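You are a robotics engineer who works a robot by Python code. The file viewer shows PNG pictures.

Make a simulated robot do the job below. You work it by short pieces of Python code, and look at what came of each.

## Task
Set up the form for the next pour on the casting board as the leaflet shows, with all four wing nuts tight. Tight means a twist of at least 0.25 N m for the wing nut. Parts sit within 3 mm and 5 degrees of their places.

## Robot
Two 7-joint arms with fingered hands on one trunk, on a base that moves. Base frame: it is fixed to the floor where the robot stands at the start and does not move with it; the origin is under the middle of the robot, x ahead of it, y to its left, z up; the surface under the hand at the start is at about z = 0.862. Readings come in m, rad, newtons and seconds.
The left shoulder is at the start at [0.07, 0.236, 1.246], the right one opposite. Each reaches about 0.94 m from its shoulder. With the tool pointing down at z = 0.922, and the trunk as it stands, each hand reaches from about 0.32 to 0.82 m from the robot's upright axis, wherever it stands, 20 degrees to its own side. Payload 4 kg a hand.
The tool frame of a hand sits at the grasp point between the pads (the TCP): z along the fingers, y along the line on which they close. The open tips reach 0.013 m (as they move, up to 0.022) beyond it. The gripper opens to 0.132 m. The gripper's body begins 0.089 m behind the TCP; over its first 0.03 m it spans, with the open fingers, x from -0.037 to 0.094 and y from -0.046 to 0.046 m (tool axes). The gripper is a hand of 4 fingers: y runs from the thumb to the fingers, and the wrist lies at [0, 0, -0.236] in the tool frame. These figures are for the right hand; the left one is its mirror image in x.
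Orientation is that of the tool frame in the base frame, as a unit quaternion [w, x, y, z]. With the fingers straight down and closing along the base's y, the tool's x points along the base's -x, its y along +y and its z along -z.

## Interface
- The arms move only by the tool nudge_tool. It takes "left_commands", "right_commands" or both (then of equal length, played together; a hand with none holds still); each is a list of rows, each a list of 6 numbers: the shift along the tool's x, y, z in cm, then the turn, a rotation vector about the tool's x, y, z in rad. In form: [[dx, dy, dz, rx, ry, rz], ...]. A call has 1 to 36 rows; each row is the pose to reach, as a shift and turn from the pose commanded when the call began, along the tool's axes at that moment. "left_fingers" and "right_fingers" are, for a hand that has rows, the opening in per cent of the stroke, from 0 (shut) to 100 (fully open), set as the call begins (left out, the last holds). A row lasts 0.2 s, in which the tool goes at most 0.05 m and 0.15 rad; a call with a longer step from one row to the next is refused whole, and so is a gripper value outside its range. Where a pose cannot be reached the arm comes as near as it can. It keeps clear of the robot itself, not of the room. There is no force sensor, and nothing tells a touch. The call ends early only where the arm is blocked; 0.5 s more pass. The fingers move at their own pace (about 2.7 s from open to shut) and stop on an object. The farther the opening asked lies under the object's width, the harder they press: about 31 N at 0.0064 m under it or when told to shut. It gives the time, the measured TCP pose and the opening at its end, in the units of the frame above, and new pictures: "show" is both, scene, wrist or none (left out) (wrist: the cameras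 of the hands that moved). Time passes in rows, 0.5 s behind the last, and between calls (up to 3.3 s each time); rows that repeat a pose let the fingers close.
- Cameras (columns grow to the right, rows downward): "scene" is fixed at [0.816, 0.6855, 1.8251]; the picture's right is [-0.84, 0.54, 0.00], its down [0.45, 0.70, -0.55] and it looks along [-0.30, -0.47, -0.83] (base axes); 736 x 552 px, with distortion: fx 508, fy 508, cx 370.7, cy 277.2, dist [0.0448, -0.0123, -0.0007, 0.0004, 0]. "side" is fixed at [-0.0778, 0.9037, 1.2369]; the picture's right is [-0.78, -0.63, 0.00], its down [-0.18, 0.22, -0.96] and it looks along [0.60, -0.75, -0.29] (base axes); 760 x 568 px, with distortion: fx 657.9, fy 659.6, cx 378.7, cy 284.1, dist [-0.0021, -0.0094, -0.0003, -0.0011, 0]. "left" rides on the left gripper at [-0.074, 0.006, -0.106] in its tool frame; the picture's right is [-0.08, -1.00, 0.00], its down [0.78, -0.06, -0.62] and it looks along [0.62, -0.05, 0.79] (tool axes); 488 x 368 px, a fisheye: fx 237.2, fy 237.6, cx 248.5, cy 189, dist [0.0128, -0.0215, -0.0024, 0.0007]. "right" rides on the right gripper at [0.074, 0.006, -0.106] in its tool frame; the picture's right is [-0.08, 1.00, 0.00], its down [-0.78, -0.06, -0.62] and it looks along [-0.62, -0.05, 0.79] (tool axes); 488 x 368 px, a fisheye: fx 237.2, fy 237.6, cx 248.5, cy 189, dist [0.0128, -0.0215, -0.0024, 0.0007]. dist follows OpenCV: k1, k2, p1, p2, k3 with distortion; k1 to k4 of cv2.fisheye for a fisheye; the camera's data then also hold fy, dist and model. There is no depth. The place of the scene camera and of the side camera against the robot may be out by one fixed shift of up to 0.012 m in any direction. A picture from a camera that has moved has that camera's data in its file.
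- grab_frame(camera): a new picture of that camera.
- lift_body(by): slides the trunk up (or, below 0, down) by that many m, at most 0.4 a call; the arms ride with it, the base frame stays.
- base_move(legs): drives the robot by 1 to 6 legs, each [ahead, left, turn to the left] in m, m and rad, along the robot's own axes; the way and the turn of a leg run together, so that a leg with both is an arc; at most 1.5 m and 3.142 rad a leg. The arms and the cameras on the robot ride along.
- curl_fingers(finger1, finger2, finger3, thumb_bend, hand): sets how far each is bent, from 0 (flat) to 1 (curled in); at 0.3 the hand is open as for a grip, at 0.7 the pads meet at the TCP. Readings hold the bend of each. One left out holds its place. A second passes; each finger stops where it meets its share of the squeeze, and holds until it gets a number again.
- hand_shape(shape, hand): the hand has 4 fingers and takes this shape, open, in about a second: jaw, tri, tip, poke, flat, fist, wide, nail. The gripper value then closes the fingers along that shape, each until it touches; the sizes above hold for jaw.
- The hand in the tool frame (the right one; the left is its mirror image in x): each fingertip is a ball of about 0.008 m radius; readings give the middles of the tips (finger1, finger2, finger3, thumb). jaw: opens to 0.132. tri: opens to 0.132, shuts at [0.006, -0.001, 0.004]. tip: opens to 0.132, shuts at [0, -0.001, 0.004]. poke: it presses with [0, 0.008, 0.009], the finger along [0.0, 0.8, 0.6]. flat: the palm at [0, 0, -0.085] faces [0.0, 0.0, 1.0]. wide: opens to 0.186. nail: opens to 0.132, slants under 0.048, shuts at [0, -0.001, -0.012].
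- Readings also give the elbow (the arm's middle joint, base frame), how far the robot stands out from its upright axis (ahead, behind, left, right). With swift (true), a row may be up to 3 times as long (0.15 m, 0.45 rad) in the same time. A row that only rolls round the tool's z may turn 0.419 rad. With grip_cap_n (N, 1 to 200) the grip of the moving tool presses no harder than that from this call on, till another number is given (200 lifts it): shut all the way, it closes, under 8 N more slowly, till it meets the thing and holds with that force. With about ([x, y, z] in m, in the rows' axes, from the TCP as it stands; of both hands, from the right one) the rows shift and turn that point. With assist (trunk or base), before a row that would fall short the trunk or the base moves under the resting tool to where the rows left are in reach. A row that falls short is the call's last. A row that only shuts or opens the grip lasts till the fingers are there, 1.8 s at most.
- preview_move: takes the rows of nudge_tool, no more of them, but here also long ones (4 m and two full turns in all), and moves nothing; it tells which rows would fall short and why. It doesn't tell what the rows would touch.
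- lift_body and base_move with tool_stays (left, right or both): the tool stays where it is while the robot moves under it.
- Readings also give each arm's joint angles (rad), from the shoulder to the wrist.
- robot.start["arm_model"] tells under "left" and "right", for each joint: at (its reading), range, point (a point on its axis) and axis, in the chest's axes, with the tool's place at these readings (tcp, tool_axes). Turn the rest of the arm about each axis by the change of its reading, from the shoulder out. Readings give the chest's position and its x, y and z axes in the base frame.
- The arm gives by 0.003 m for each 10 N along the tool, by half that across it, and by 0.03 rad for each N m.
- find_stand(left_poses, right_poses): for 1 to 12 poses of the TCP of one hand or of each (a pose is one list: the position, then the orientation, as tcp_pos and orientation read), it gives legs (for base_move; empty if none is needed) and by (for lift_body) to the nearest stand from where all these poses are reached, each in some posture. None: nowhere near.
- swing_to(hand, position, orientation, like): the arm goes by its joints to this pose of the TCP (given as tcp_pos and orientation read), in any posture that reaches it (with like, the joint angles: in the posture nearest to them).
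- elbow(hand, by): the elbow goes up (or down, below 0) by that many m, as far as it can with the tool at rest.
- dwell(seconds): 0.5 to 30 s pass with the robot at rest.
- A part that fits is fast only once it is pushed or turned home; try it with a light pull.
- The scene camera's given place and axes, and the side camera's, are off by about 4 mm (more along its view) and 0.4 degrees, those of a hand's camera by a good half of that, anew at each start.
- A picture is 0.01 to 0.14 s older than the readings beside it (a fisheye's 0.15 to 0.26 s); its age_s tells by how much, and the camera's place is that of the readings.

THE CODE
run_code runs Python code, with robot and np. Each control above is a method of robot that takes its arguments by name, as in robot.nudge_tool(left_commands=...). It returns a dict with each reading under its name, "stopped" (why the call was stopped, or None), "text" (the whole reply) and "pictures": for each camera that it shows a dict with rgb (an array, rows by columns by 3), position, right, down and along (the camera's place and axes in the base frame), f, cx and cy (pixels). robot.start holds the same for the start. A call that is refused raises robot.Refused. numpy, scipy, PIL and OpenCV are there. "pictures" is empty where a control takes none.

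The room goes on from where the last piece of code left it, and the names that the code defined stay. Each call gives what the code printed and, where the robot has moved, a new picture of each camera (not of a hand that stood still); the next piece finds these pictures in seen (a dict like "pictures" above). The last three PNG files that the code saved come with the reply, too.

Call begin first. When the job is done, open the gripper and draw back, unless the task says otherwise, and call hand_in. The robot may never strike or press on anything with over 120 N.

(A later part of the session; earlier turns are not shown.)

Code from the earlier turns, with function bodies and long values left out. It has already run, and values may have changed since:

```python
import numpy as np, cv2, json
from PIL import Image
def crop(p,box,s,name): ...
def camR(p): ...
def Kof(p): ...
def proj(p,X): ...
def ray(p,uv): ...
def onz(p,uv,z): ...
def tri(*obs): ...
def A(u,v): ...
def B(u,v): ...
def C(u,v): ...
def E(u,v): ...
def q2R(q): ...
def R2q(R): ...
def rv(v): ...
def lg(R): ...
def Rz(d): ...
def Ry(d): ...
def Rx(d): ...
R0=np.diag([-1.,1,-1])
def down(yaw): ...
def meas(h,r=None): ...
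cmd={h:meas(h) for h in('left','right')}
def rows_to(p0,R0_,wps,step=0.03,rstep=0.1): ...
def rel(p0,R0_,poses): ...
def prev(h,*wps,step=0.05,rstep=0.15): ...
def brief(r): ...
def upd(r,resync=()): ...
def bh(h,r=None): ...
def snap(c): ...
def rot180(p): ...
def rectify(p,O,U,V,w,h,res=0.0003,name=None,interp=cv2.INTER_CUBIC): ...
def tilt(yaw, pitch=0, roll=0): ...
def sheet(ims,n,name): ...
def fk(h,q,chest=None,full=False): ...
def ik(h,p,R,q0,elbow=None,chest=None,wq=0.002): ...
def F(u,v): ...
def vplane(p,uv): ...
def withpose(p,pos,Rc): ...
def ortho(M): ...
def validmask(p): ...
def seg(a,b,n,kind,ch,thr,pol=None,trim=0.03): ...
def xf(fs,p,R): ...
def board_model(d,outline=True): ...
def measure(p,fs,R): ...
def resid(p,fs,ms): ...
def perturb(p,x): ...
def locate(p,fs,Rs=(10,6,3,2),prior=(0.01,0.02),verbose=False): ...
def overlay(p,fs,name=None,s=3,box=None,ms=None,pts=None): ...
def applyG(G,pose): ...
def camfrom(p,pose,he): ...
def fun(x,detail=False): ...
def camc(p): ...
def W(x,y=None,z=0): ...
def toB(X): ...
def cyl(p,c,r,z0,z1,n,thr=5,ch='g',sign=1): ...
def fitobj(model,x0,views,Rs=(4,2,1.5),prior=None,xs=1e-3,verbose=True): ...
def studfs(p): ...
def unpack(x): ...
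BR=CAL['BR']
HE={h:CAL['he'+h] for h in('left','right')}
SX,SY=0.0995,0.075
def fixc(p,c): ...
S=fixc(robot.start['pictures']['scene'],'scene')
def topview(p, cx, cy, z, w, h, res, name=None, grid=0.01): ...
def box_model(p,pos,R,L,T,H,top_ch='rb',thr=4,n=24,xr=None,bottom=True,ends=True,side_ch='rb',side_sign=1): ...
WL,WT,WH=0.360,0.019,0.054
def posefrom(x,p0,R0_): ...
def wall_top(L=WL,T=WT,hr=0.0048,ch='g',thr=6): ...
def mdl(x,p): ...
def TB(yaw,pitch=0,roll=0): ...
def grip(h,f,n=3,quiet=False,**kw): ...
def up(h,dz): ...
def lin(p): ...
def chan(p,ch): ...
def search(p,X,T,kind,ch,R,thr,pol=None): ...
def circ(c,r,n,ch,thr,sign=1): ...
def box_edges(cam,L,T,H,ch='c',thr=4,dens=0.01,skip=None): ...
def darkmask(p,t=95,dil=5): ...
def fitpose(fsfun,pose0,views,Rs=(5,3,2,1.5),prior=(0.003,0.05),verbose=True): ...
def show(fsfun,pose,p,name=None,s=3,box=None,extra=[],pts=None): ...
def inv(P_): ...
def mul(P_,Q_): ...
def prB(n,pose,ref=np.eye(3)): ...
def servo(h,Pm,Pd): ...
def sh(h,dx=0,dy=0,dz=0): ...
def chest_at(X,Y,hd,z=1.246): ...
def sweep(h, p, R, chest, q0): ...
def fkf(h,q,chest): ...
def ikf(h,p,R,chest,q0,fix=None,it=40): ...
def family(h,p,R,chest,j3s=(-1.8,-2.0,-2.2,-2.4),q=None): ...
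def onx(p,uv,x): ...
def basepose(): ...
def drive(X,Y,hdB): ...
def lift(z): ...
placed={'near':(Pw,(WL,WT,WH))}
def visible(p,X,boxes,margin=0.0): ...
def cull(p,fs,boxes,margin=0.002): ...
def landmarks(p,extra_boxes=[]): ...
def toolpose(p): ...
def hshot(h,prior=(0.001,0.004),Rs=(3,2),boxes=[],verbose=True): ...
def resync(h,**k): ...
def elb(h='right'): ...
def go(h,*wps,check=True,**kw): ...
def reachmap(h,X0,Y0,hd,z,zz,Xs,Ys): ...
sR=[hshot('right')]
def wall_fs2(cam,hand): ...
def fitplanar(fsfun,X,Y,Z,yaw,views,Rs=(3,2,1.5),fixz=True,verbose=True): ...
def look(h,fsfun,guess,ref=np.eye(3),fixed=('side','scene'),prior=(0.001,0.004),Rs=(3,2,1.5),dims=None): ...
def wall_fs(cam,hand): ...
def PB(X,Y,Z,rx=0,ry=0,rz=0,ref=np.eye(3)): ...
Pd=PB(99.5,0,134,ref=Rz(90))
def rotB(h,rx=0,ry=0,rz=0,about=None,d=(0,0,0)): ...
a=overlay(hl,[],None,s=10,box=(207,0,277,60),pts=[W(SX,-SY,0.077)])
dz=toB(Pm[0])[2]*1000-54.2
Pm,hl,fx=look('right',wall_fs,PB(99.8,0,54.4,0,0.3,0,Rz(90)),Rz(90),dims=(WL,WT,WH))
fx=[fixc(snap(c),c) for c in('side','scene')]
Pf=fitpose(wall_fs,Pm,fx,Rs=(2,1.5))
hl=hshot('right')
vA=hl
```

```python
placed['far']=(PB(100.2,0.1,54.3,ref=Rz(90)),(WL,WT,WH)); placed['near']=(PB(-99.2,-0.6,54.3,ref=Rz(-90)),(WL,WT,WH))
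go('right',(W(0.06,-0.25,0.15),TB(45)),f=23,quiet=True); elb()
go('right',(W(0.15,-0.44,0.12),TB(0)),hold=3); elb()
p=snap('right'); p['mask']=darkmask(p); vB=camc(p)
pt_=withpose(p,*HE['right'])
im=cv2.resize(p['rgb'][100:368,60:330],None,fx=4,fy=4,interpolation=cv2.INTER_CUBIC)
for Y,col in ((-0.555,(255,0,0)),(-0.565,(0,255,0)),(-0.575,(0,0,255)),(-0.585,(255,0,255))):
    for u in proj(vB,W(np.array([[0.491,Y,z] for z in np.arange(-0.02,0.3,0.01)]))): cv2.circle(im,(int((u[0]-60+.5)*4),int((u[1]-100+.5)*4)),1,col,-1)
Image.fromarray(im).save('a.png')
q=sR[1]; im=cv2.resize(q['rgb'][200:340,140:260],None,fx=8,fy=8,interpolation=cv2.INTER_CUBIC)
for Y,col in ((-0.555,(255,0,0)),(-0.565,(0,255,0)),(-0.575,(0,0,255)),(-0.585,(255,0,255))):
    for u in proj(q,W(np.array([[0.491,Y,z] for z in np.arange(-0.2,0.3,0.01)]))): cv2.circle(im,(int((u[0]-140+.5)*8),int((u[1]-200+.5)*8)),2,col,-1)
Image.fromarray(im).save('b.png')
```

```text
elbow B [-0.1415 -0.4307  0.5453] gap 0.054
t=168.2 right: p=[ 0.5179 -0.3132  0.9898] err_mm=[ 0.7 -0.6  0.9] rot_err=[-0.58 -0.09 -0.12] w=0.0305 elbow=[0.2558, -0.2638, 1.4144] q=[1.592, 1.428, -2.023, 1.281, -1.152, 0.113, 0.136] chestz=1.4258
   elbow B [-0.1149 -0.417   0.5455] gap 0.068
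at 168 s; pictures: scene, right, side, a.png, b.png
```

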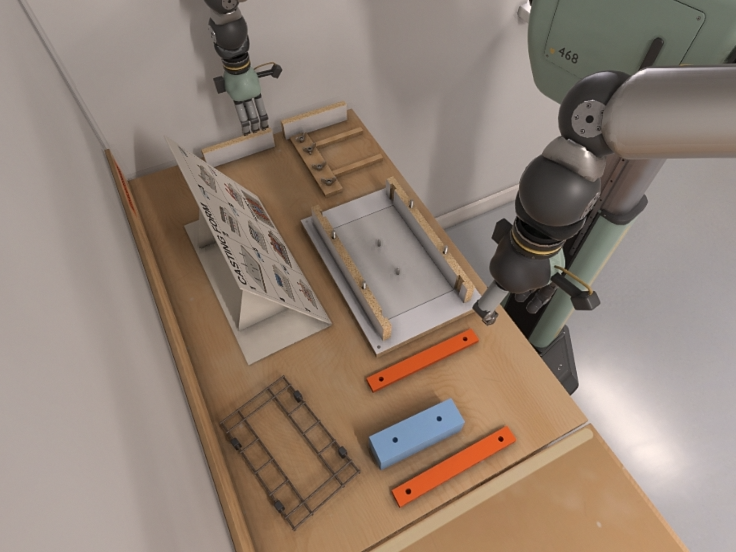

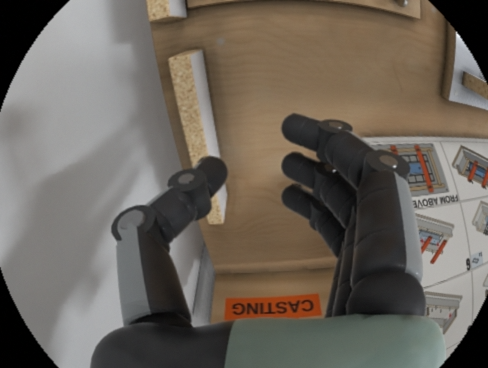

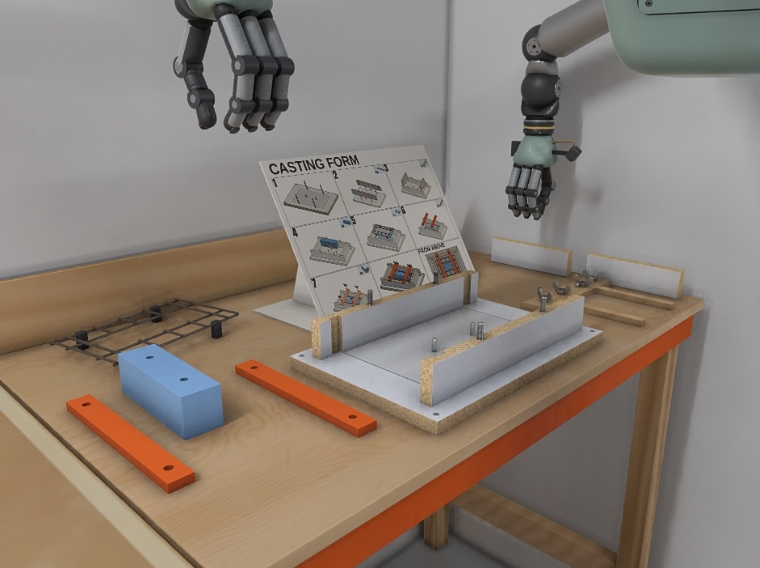

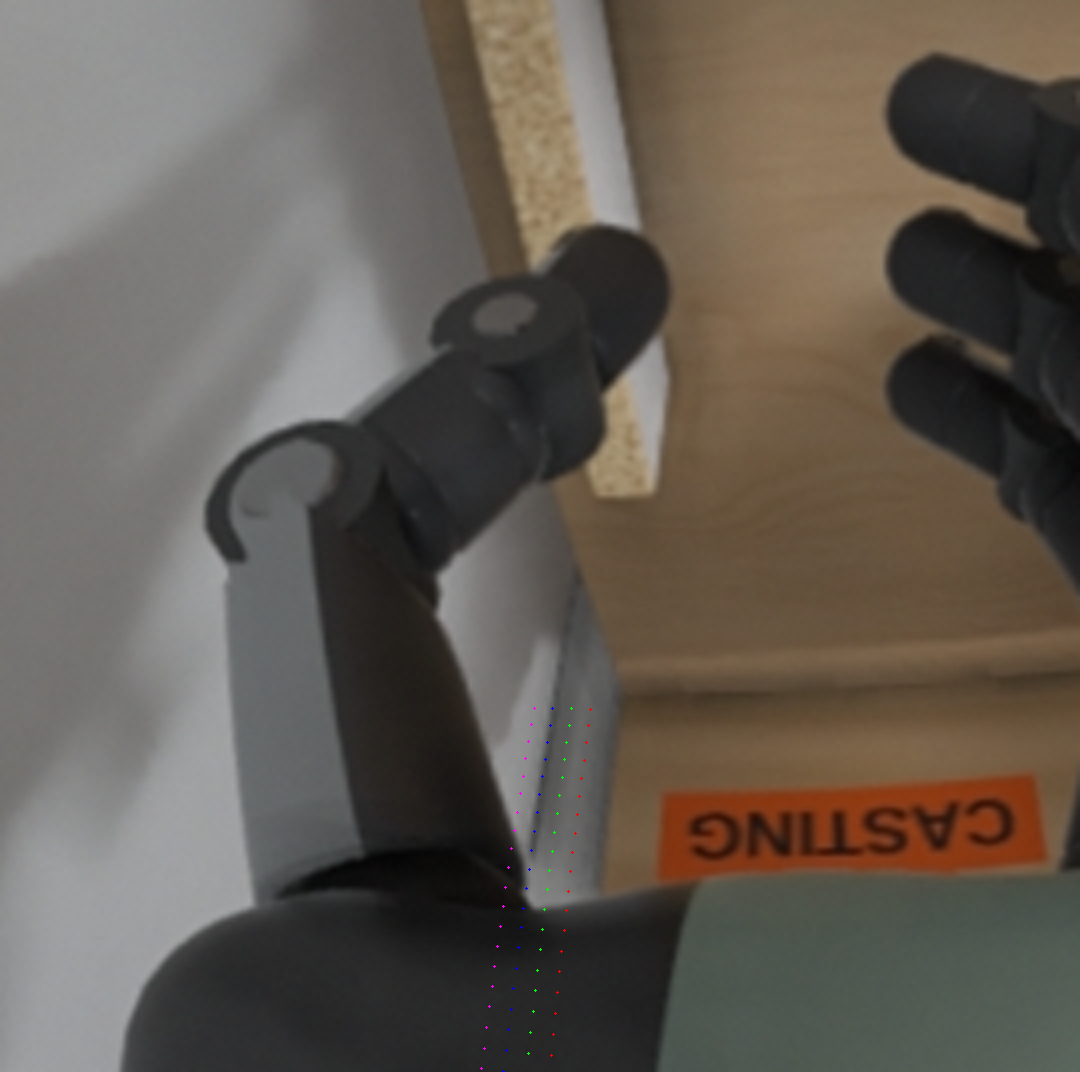

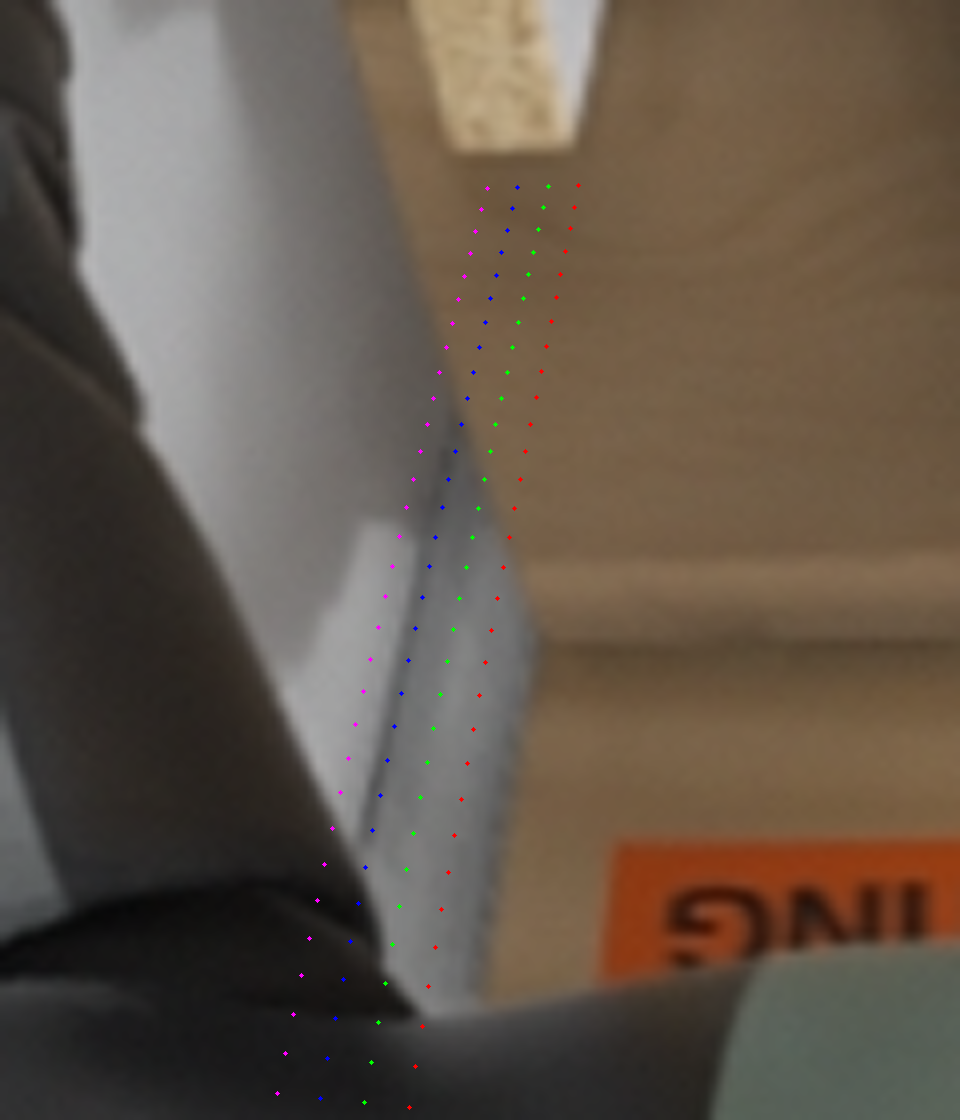

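```python
WALLY=-0.576
def mdl(x,p):
    g=(W(0.185,-0.4955,0.0353),BR); fs=[]
    L,T=x[3],x[4]
    for s in(-1,1):
        fs.append(seg([-L/2,s*T/2,0],[L/2,s*T/2,0],20,'step','c',4,None)); fs.append(seg([s*L/2,-T/2,0],[s*L/2,T/2,0],5,'step','c',4,None,trim=0.2))
    return xf(fs,W(x[0],x[1],0.0353),BR@rv([0,0,x[2]]))
for v in ([sR[1]],[vB],[S]):
    xe=fitobj(mdl,[0.185,-0.4955,0.008,0.189,0.018],v,Rs=(3,2,1.5)); print(xe*1000)
xe=fitobj(mdl,[0.185,-0.4955,0.008,0.189,0.018],[vB,sR[1]],Rs=(3,2,1.5)); print(xe*1000)
EL,ET,EH=0.189,0.018,0.0543
def end_fs(cam,hand): return box_edges(cam,EL,ET,EH,dens=0.007)
PE=(W(xe[0],xe[1],0.0353),BR@rv([0,0,xe[2]]))
print('thumb PIP outer',onx(pt_,(111.5,229),0.011))
go('right',(PE[0]+[0,0,0.04],PE[1]@R0),step=0.015,hold=2); elb()
p=snap('right'); p['mask']=darkmask(p); hc=camc(p); b=toB(PE[0])
PE=fitplanar(end_fs,b[0],b[1],0.0353,np.degrees(xe[2]),[hc]); prB('end2',PE); show(end_fs,PE,hc,'a.png',s=3,box=(60,0,440,368))
```

```text
fit [(49, 0.11)]
[ 184.7393 -496.3567   13.0678  188.6989   17.7772]
fit [(35, 0.18)]
[ 182.7971 -492.8823   11.1259  186.9727   18.1477]
fit [(32, 0.07)]
[ 152.5201 -496.2861    2.5712  250.2027   16.808 ]
fit [(6, 0.56), (49, 0.09)]
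[ 184.7049 -496.3389   13.3212  188.7669   17.8117]
thumb PIP outer [ 0.011  -0.0588 -0.0494]
t=170.1 right: p=[ 0.5453 -0.3747  0.9471] err_mm=[-0.9 -2.7  2.9] rot_err=[-0.23  0.01 -0.31] w=0.0305 elbow=[0.3203, -0.2295, 1.3851] q=[1.391, 1.197, -2.082, 0.801, -1.0, 0.393, -0.012] chestz=1.4259
   elbow B [-0.054  -0.3766  0.5162] gap 0.119
fit [(55, 0.21)]
end2 [ 182.16 -494.17   35.3 ] rot(B) [0.   0.   0.93]
at 170 s; pictures: scene, right, side, a.png
```

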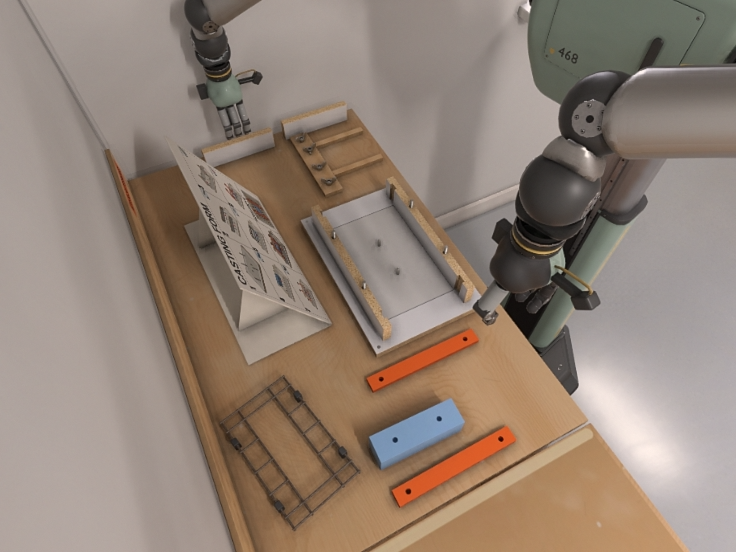

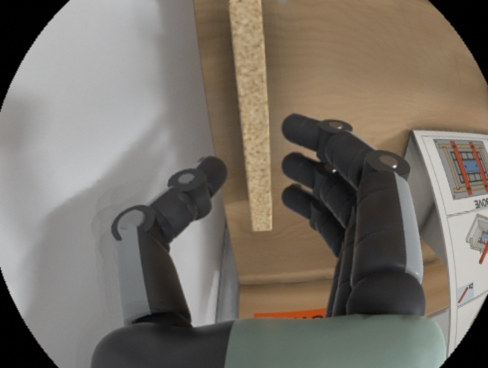

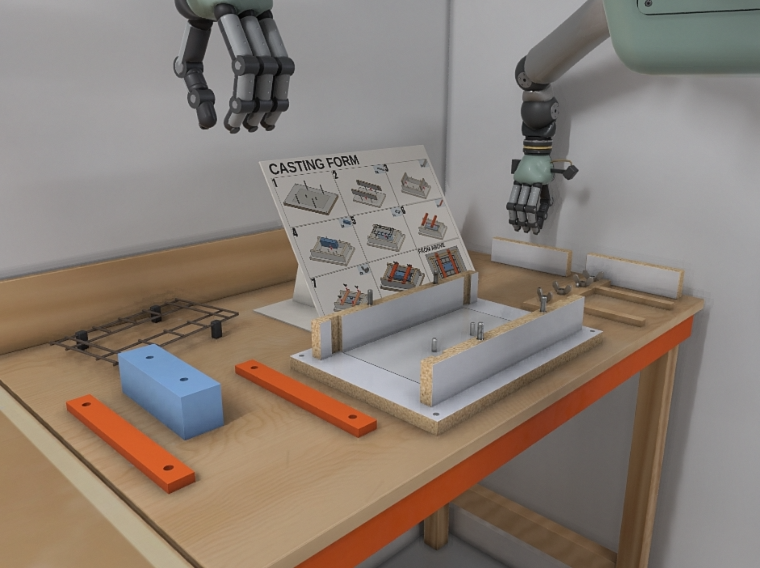

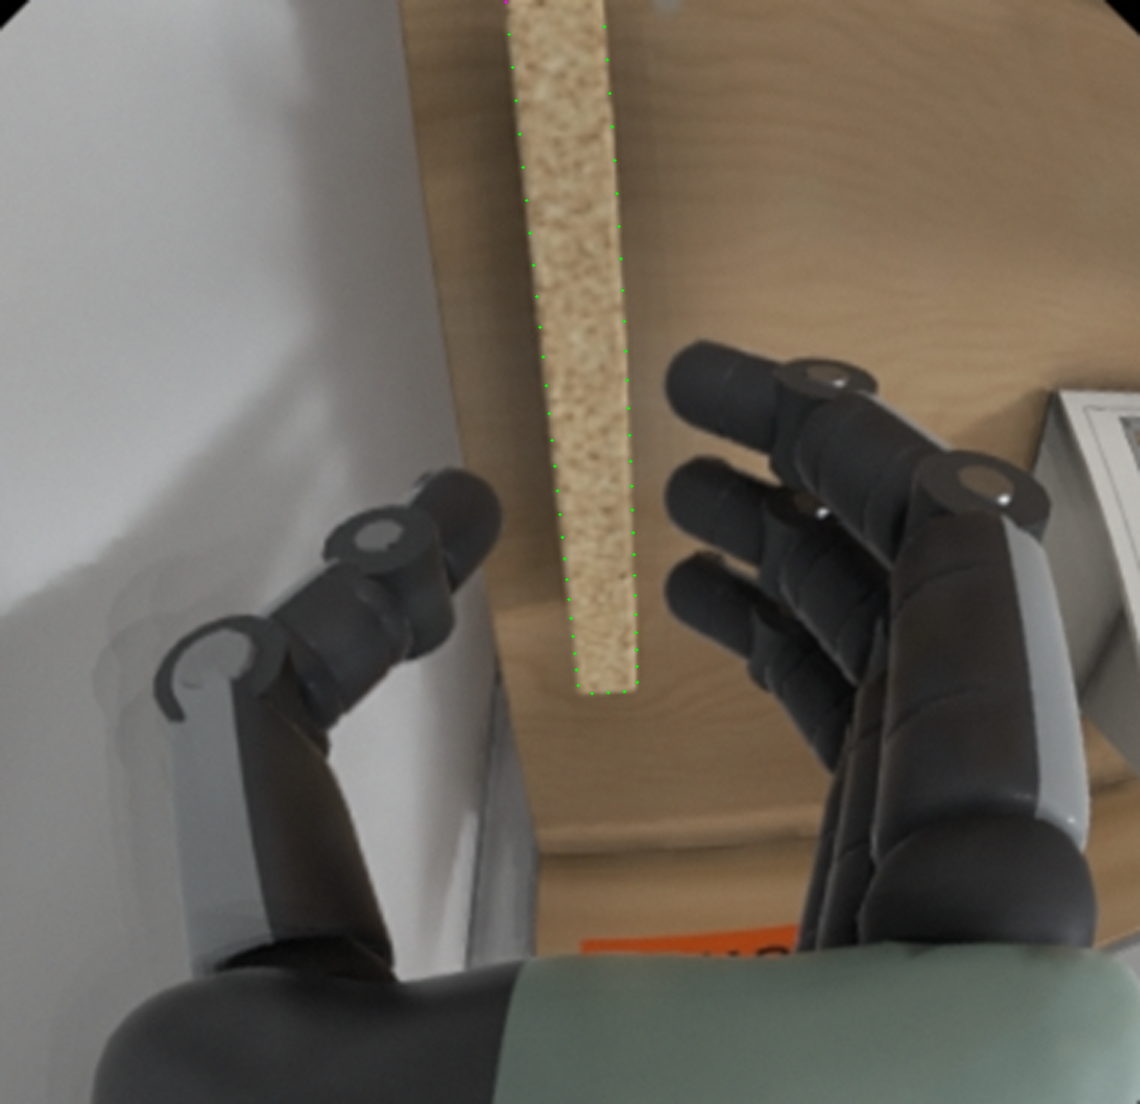

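```python
PE=PB(183.5,-494.2,35.3,0,0,0.93)
Rg=PE[1]@R0; gp=PE[0]+[0,0,-0.0135]+Rg[:,1]*0.001
go('right',(gp+[0,0,0.03],Rg),(gp,Rg),step=0.01,hold=1)
p0=snap('right')
grip('right',18); grip('right',0,n=5,grip_cap_n=8); grip('right',0,n=4,grip_cap_n=200)
objE=mul(inv(cmd['right']),PE)
go('right',up('right',0.015),step=0.005,quiet=True)
go('right',sh('right',0,30,70),step=0.015,hold=1); elb()
pa=snap('right')
sheet([cv2.resize(p['rgb'][:,90:400],None,fx=2.3,fy=2.3,interpolation=cv2.INTER_CUBIC) for p in (p0,pa)],2,'a.png')
```

```text
t=171.8 right: p=[ 0.5446 -0.3686  0.8905] err_mm=[-0.7  0.2 -0.2] rot_err=[-0.34  0.01 -0.02] w=0.0305 elbow=[0.3357, -0.2077, 1.3458] q=[1.197, 1.089, -2.061, 0.658, -0.857, 0.482, 0.04] chestz=1.4259
w 0.0246 [[0.0239, 0.0198, 0.0055], [-0.0001, 0.0202, 0.0056], [-0.0237, 0.02, 0.005], [0.0003, -0.0212, 0.0045]] [0.63, 0.62, 0.63, 0.62]
w 0.0143 [[0.0235, 0.0137, 0.0046], [0.0004, 0.0141, 0.0063], [-0.022, 0.0143, 0.005], [0.0007, -0.0198, 0.0034]] [0.67, 0.67, 0.67, 0.65]
w 0.0135 [[0.0229, 0.0131, 0.0052], [-0.0003, 0.0128, 0.0053], [-0.0228, 0.0131, 0.005], [0.0008, -0.0172, 0.0025]] [0.67, 0.67, 0.67, 0.65]
t=179.3 right: p=[ 0.5492 -0.3391  0.9781] err_mm=[ 1.  -0.2  2.4] rot_err=[-0.34  0.13 -0.02] w=0.0135 elbow=[0.2988, -0.2463, 1.402] q=[1.485, 1.292, -1.99, 1.018, -1.121, 0.227, 0.024] chestz=1.4258
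   elbow B [-0.0738 -0.3954  0.5331] gap 0.101
at 179 s; pictures: scene, right, side, a.png
```

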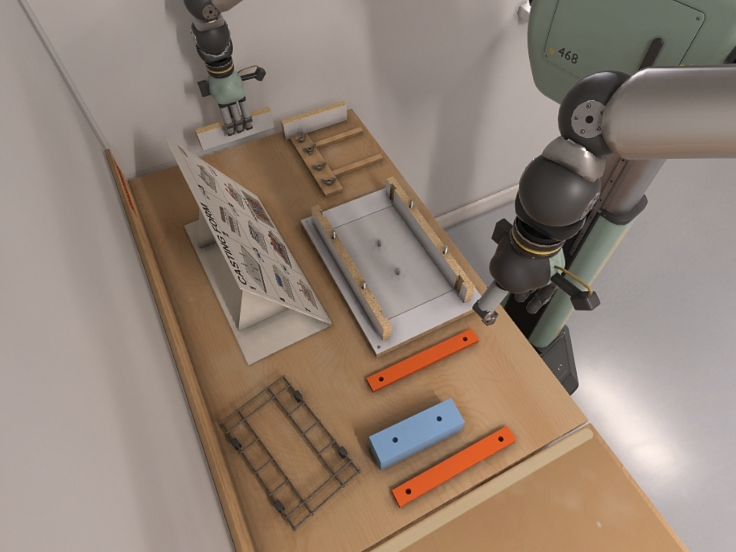

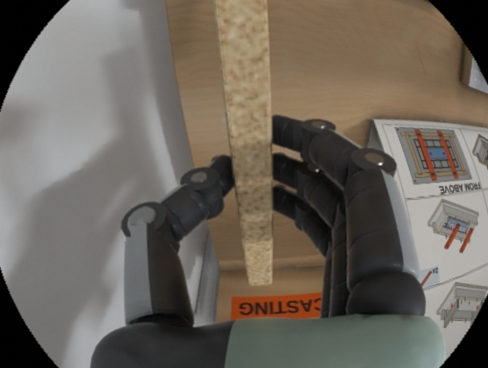

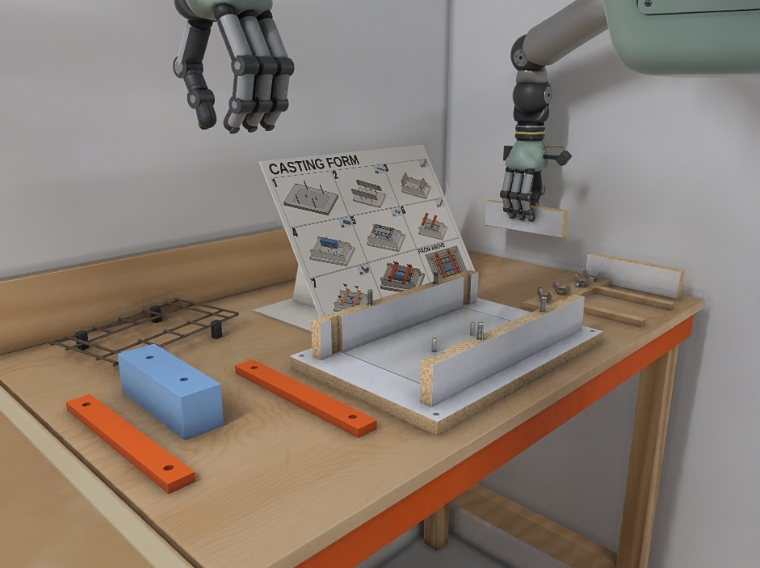

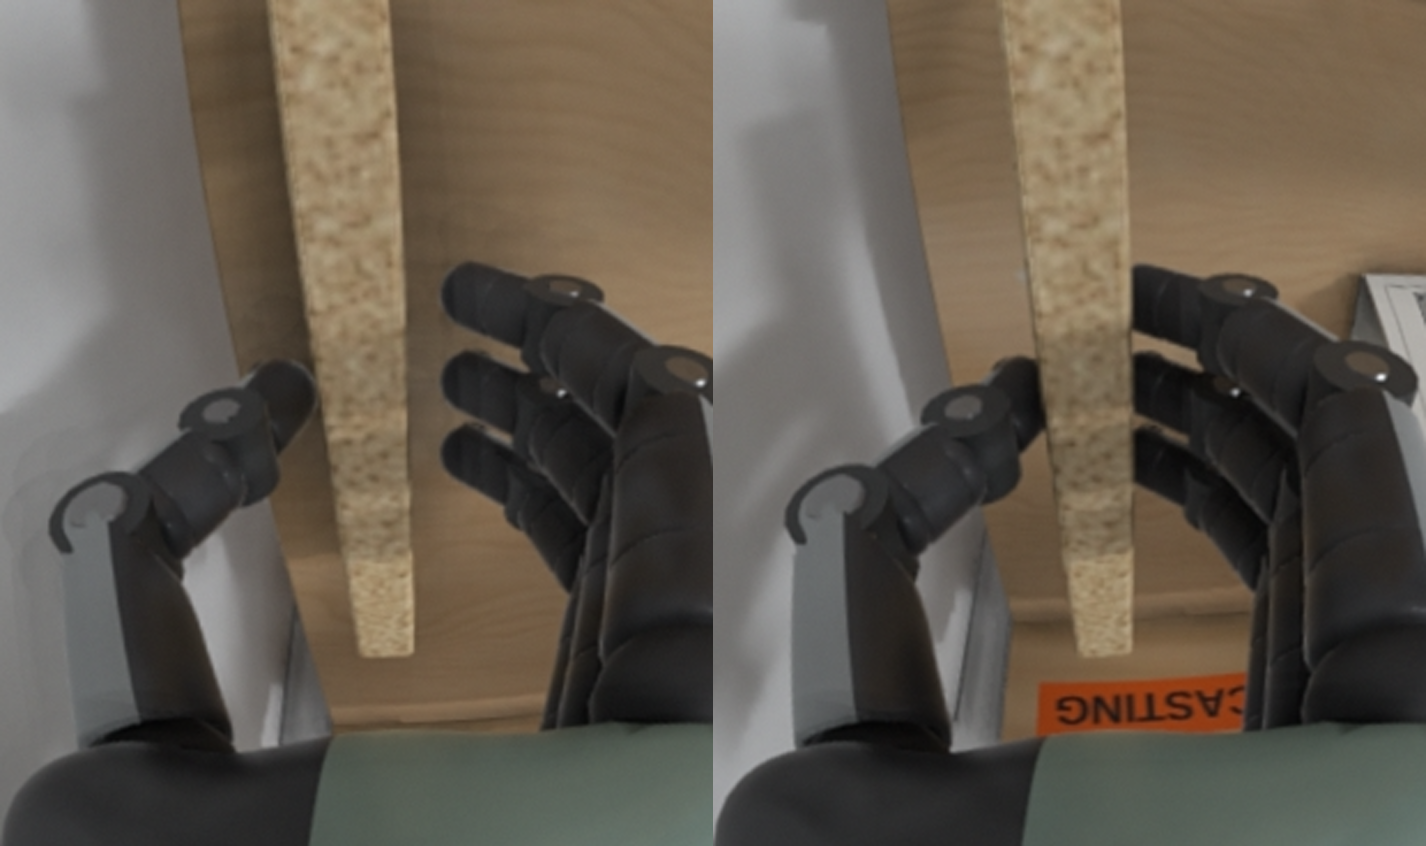

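```python
go('right',(W(0.11,-0.40,0.135),TB(0)),step=0.025,quiet=True); elb()
go('right',(W(0.05,-0.26,0.135),TB(0)),step=0.025,quiet=True); elb()
go('right',(W(0.0,-0.15,0.112),TB(0)),step=0.02,hold=3); elb()
go('left',(W(0.0,0.22,0.20),TB(90)),f=100,quiet=True)
go('left',(W(0.0,0.04,0.135),TB(90,-3)),hold=3)
hL=resync('left',boxes=[(mul(cmd['right'],objE),(EL,ET,EH))]); bh('left')
overlay(hL,landmarks(hL),'a.png',s=3,ms=measure(hL,landmarks(hL),1.5))
```

```text
elbow B [-0.1589 -0.4376  0.5484] gap 0.058
   elbow B [-0.1514 -0.4335  0.5458] gap 0.063
t=185.5 right: p=[ 0.3975 -0.0093  0.9796] err_mm=[ 1.2 -0.  -1.3] rot_err=[-0.12 -0.11 -0.  ] w=0.0135 elbow=[0.2839, -0.2491, 1.3975] q=[1.36, 1.323, -1.85, 2.257, -1.215, -0.346, 1.136] chestz=1.4268
   elbow B [-0.0884 -0.3996  0.5286] gap 0.096
t=190.5 left: p=[0.4163 0.1794 1.0041] err_mm=[ 1.5 -0.4  0.2] rot_err=[ 0.01  0.07 -0.22] w=0.1312 elbow=[0.3855, 0.4245, 1.4381] q=[1.644, -0.37, -2.009, 1.466, -1.168, 0.112, 0.014] chestz=1.428
88 (182, 0.13631560897731598) [ 0.1  1.2 -0.3] [-0.04  0.01 -0.04]
t=190.5 left: p=[0.4163 0.1794 1.0041] err_mm=[ 1.4 -1.5  0.5] rot_err=[ 0.04  0.06 -0.19] w=0.1312 elbow=[0.3855, 0.4245, 1.4381] q=[1.644, -0.37, -2.009, 1.466, -1.168, 0.112, 0.014] chestz=1.428
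at 190 s; pictures: scene, right, left, side, a.png
```

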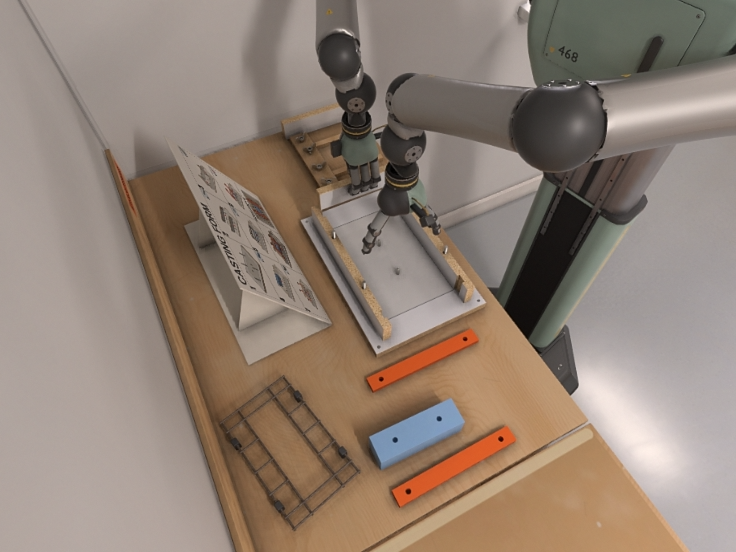

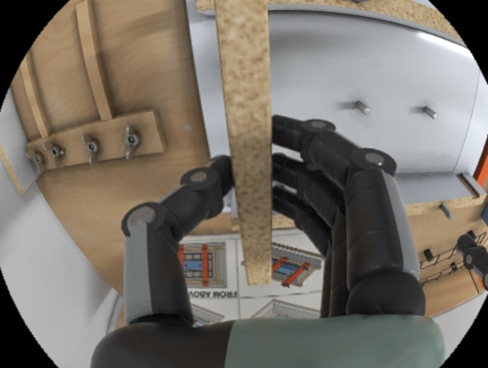

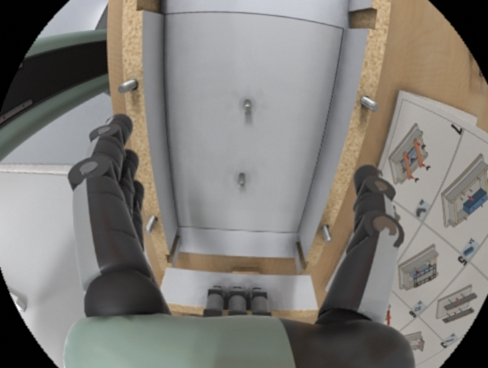

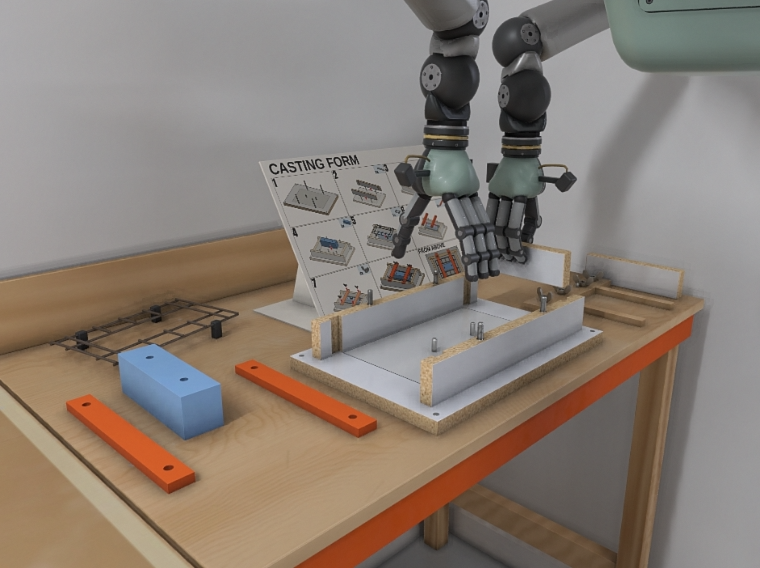

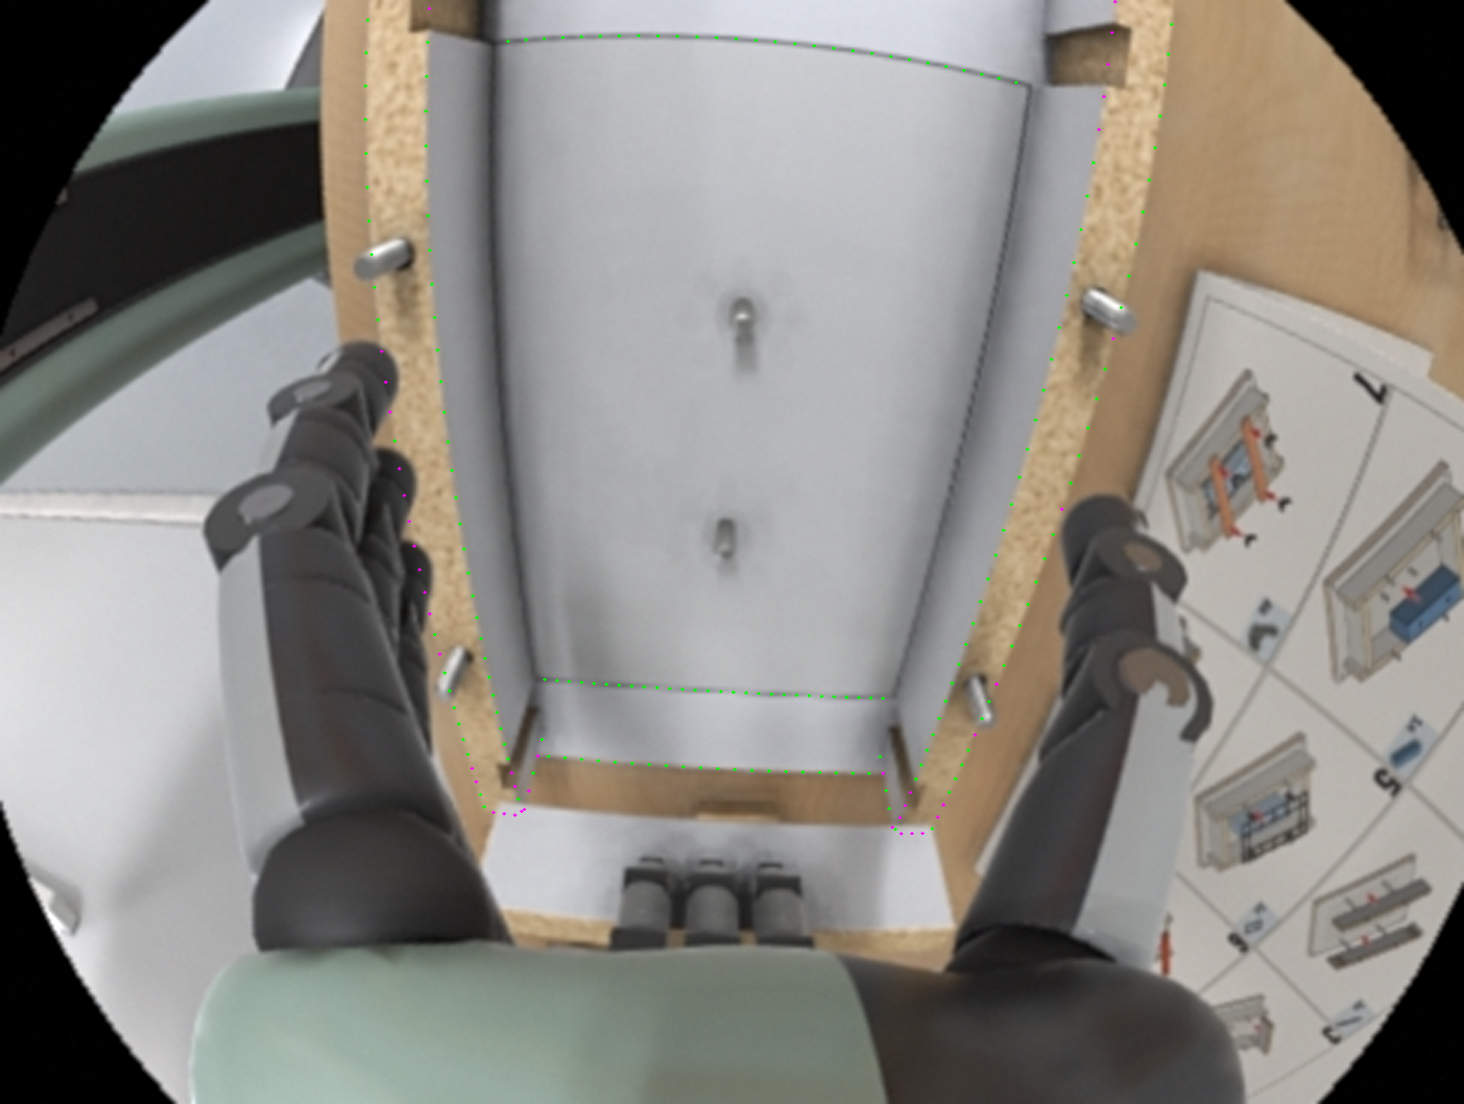

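```python
go('left',(W(0.0,0.0,0.125),TB(90,18)),hold=3)
def groove_fs():
    fs=[]
    for s in(-1,1):
        for a in(0.1402,0.1598): fs.append(seg([s*a,WT/2,0],[s*a,WT/2-0.006,0],3,'arc','c',5,None,trim=0.3))
        fs.append(seg([s*0.1402,WT/2-0.006,0],[s*0.1598,WT/2-0.006,0],5,'step','c',5,None,trim=0.2))
    return fs
EP=lambda: [(mul(cmd['right'],objE),(EL,ET,EH))]
hL=hshot('left',boxes=EP()); hR=hshot('right',boxes=EP()); fx=[fixc(snap(c),c) for c in('side','scene')]
g=mul(cmd['right'],objE); prB('guess',g)
a=fitpose(end_fs,g,[hL],Rs=(5,3,2,1.5)); prB('left ',a)
a2=fitpose(end_fs,a,[hL,hR],Rs=(3,2,1.5)); prB('l+r  ',a2)
a3=fitpose(end_fs,a2,fx,Rs=(2,1.5)); prB('fixed',a3)
a4=fitpose(end_fs,a2,[hL,hR]+fx,Rs=(2,1.5)); prB('all  ',a4)
gf=xf(groove_fs(),*placed['far'][0])+xf(groove_fs(),*placed['near'][0])
show(end_fs,a4,hL,'a.png',s=6,box=(130,150,350,290),extra=gf); show(end_fs,a4,hR,'b.png',s=3.5,box=(100,0,400,320),extra=gf+landmarks(hR,EP()))
sheet([topview(p,0,-0.15,0.0543,0.08,0.24,0.0002) for p in (vA,hL)],2,'c.png')
```

```text
t=191.9 left: p=[0.4095 0.1389 0.9956] err_mm=[-1.4 -1.1  1.7] rot_err=[0.33 0.   0.03] w=0.1312 elbow=[0.3986, 0.4951, 1.4044] q=[1.531, -0.148, -1.963, 1.604, -0.876, -0.03, -0.089] chestz=1.428
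89 (124, 0.13964765608804525) [-0.6 -0.7  1.1] [0.22 0.   0.03]
90 (97, 0.08126225132742695) [ 1.2 -1.1 -0.3] [-0.08 -0.01 -0.02]
guess [  -0.  -151.   125.5] rot(B) [ 0.  0. -0.]
fit [(78, 0.13)]
left  [   3.27 -152.64  125.63] rot(B) [-5.68 -0.3   0.11]
fit [(78, 0.2), (37, 0.12)]
l+r   [   4.03 -152.07  125.78] rot(B) [-6.04  0.15 -0.96]
fit [(73, 0.4), (63, 0.13)]
fixed [   3.47 -150.75  126.99] rot(B) [-4.68 -0.45 -0.79]
fit [(78, 0.25), (36, 0.12), (71, 0.42), (61, 0.2)]
all   [   3.84 -152.05  126.  ] rot(B) [-4.73  0.11 -0.99]
at 192 s; pictures: scene, left, side, a.png, b.png, c.png
```

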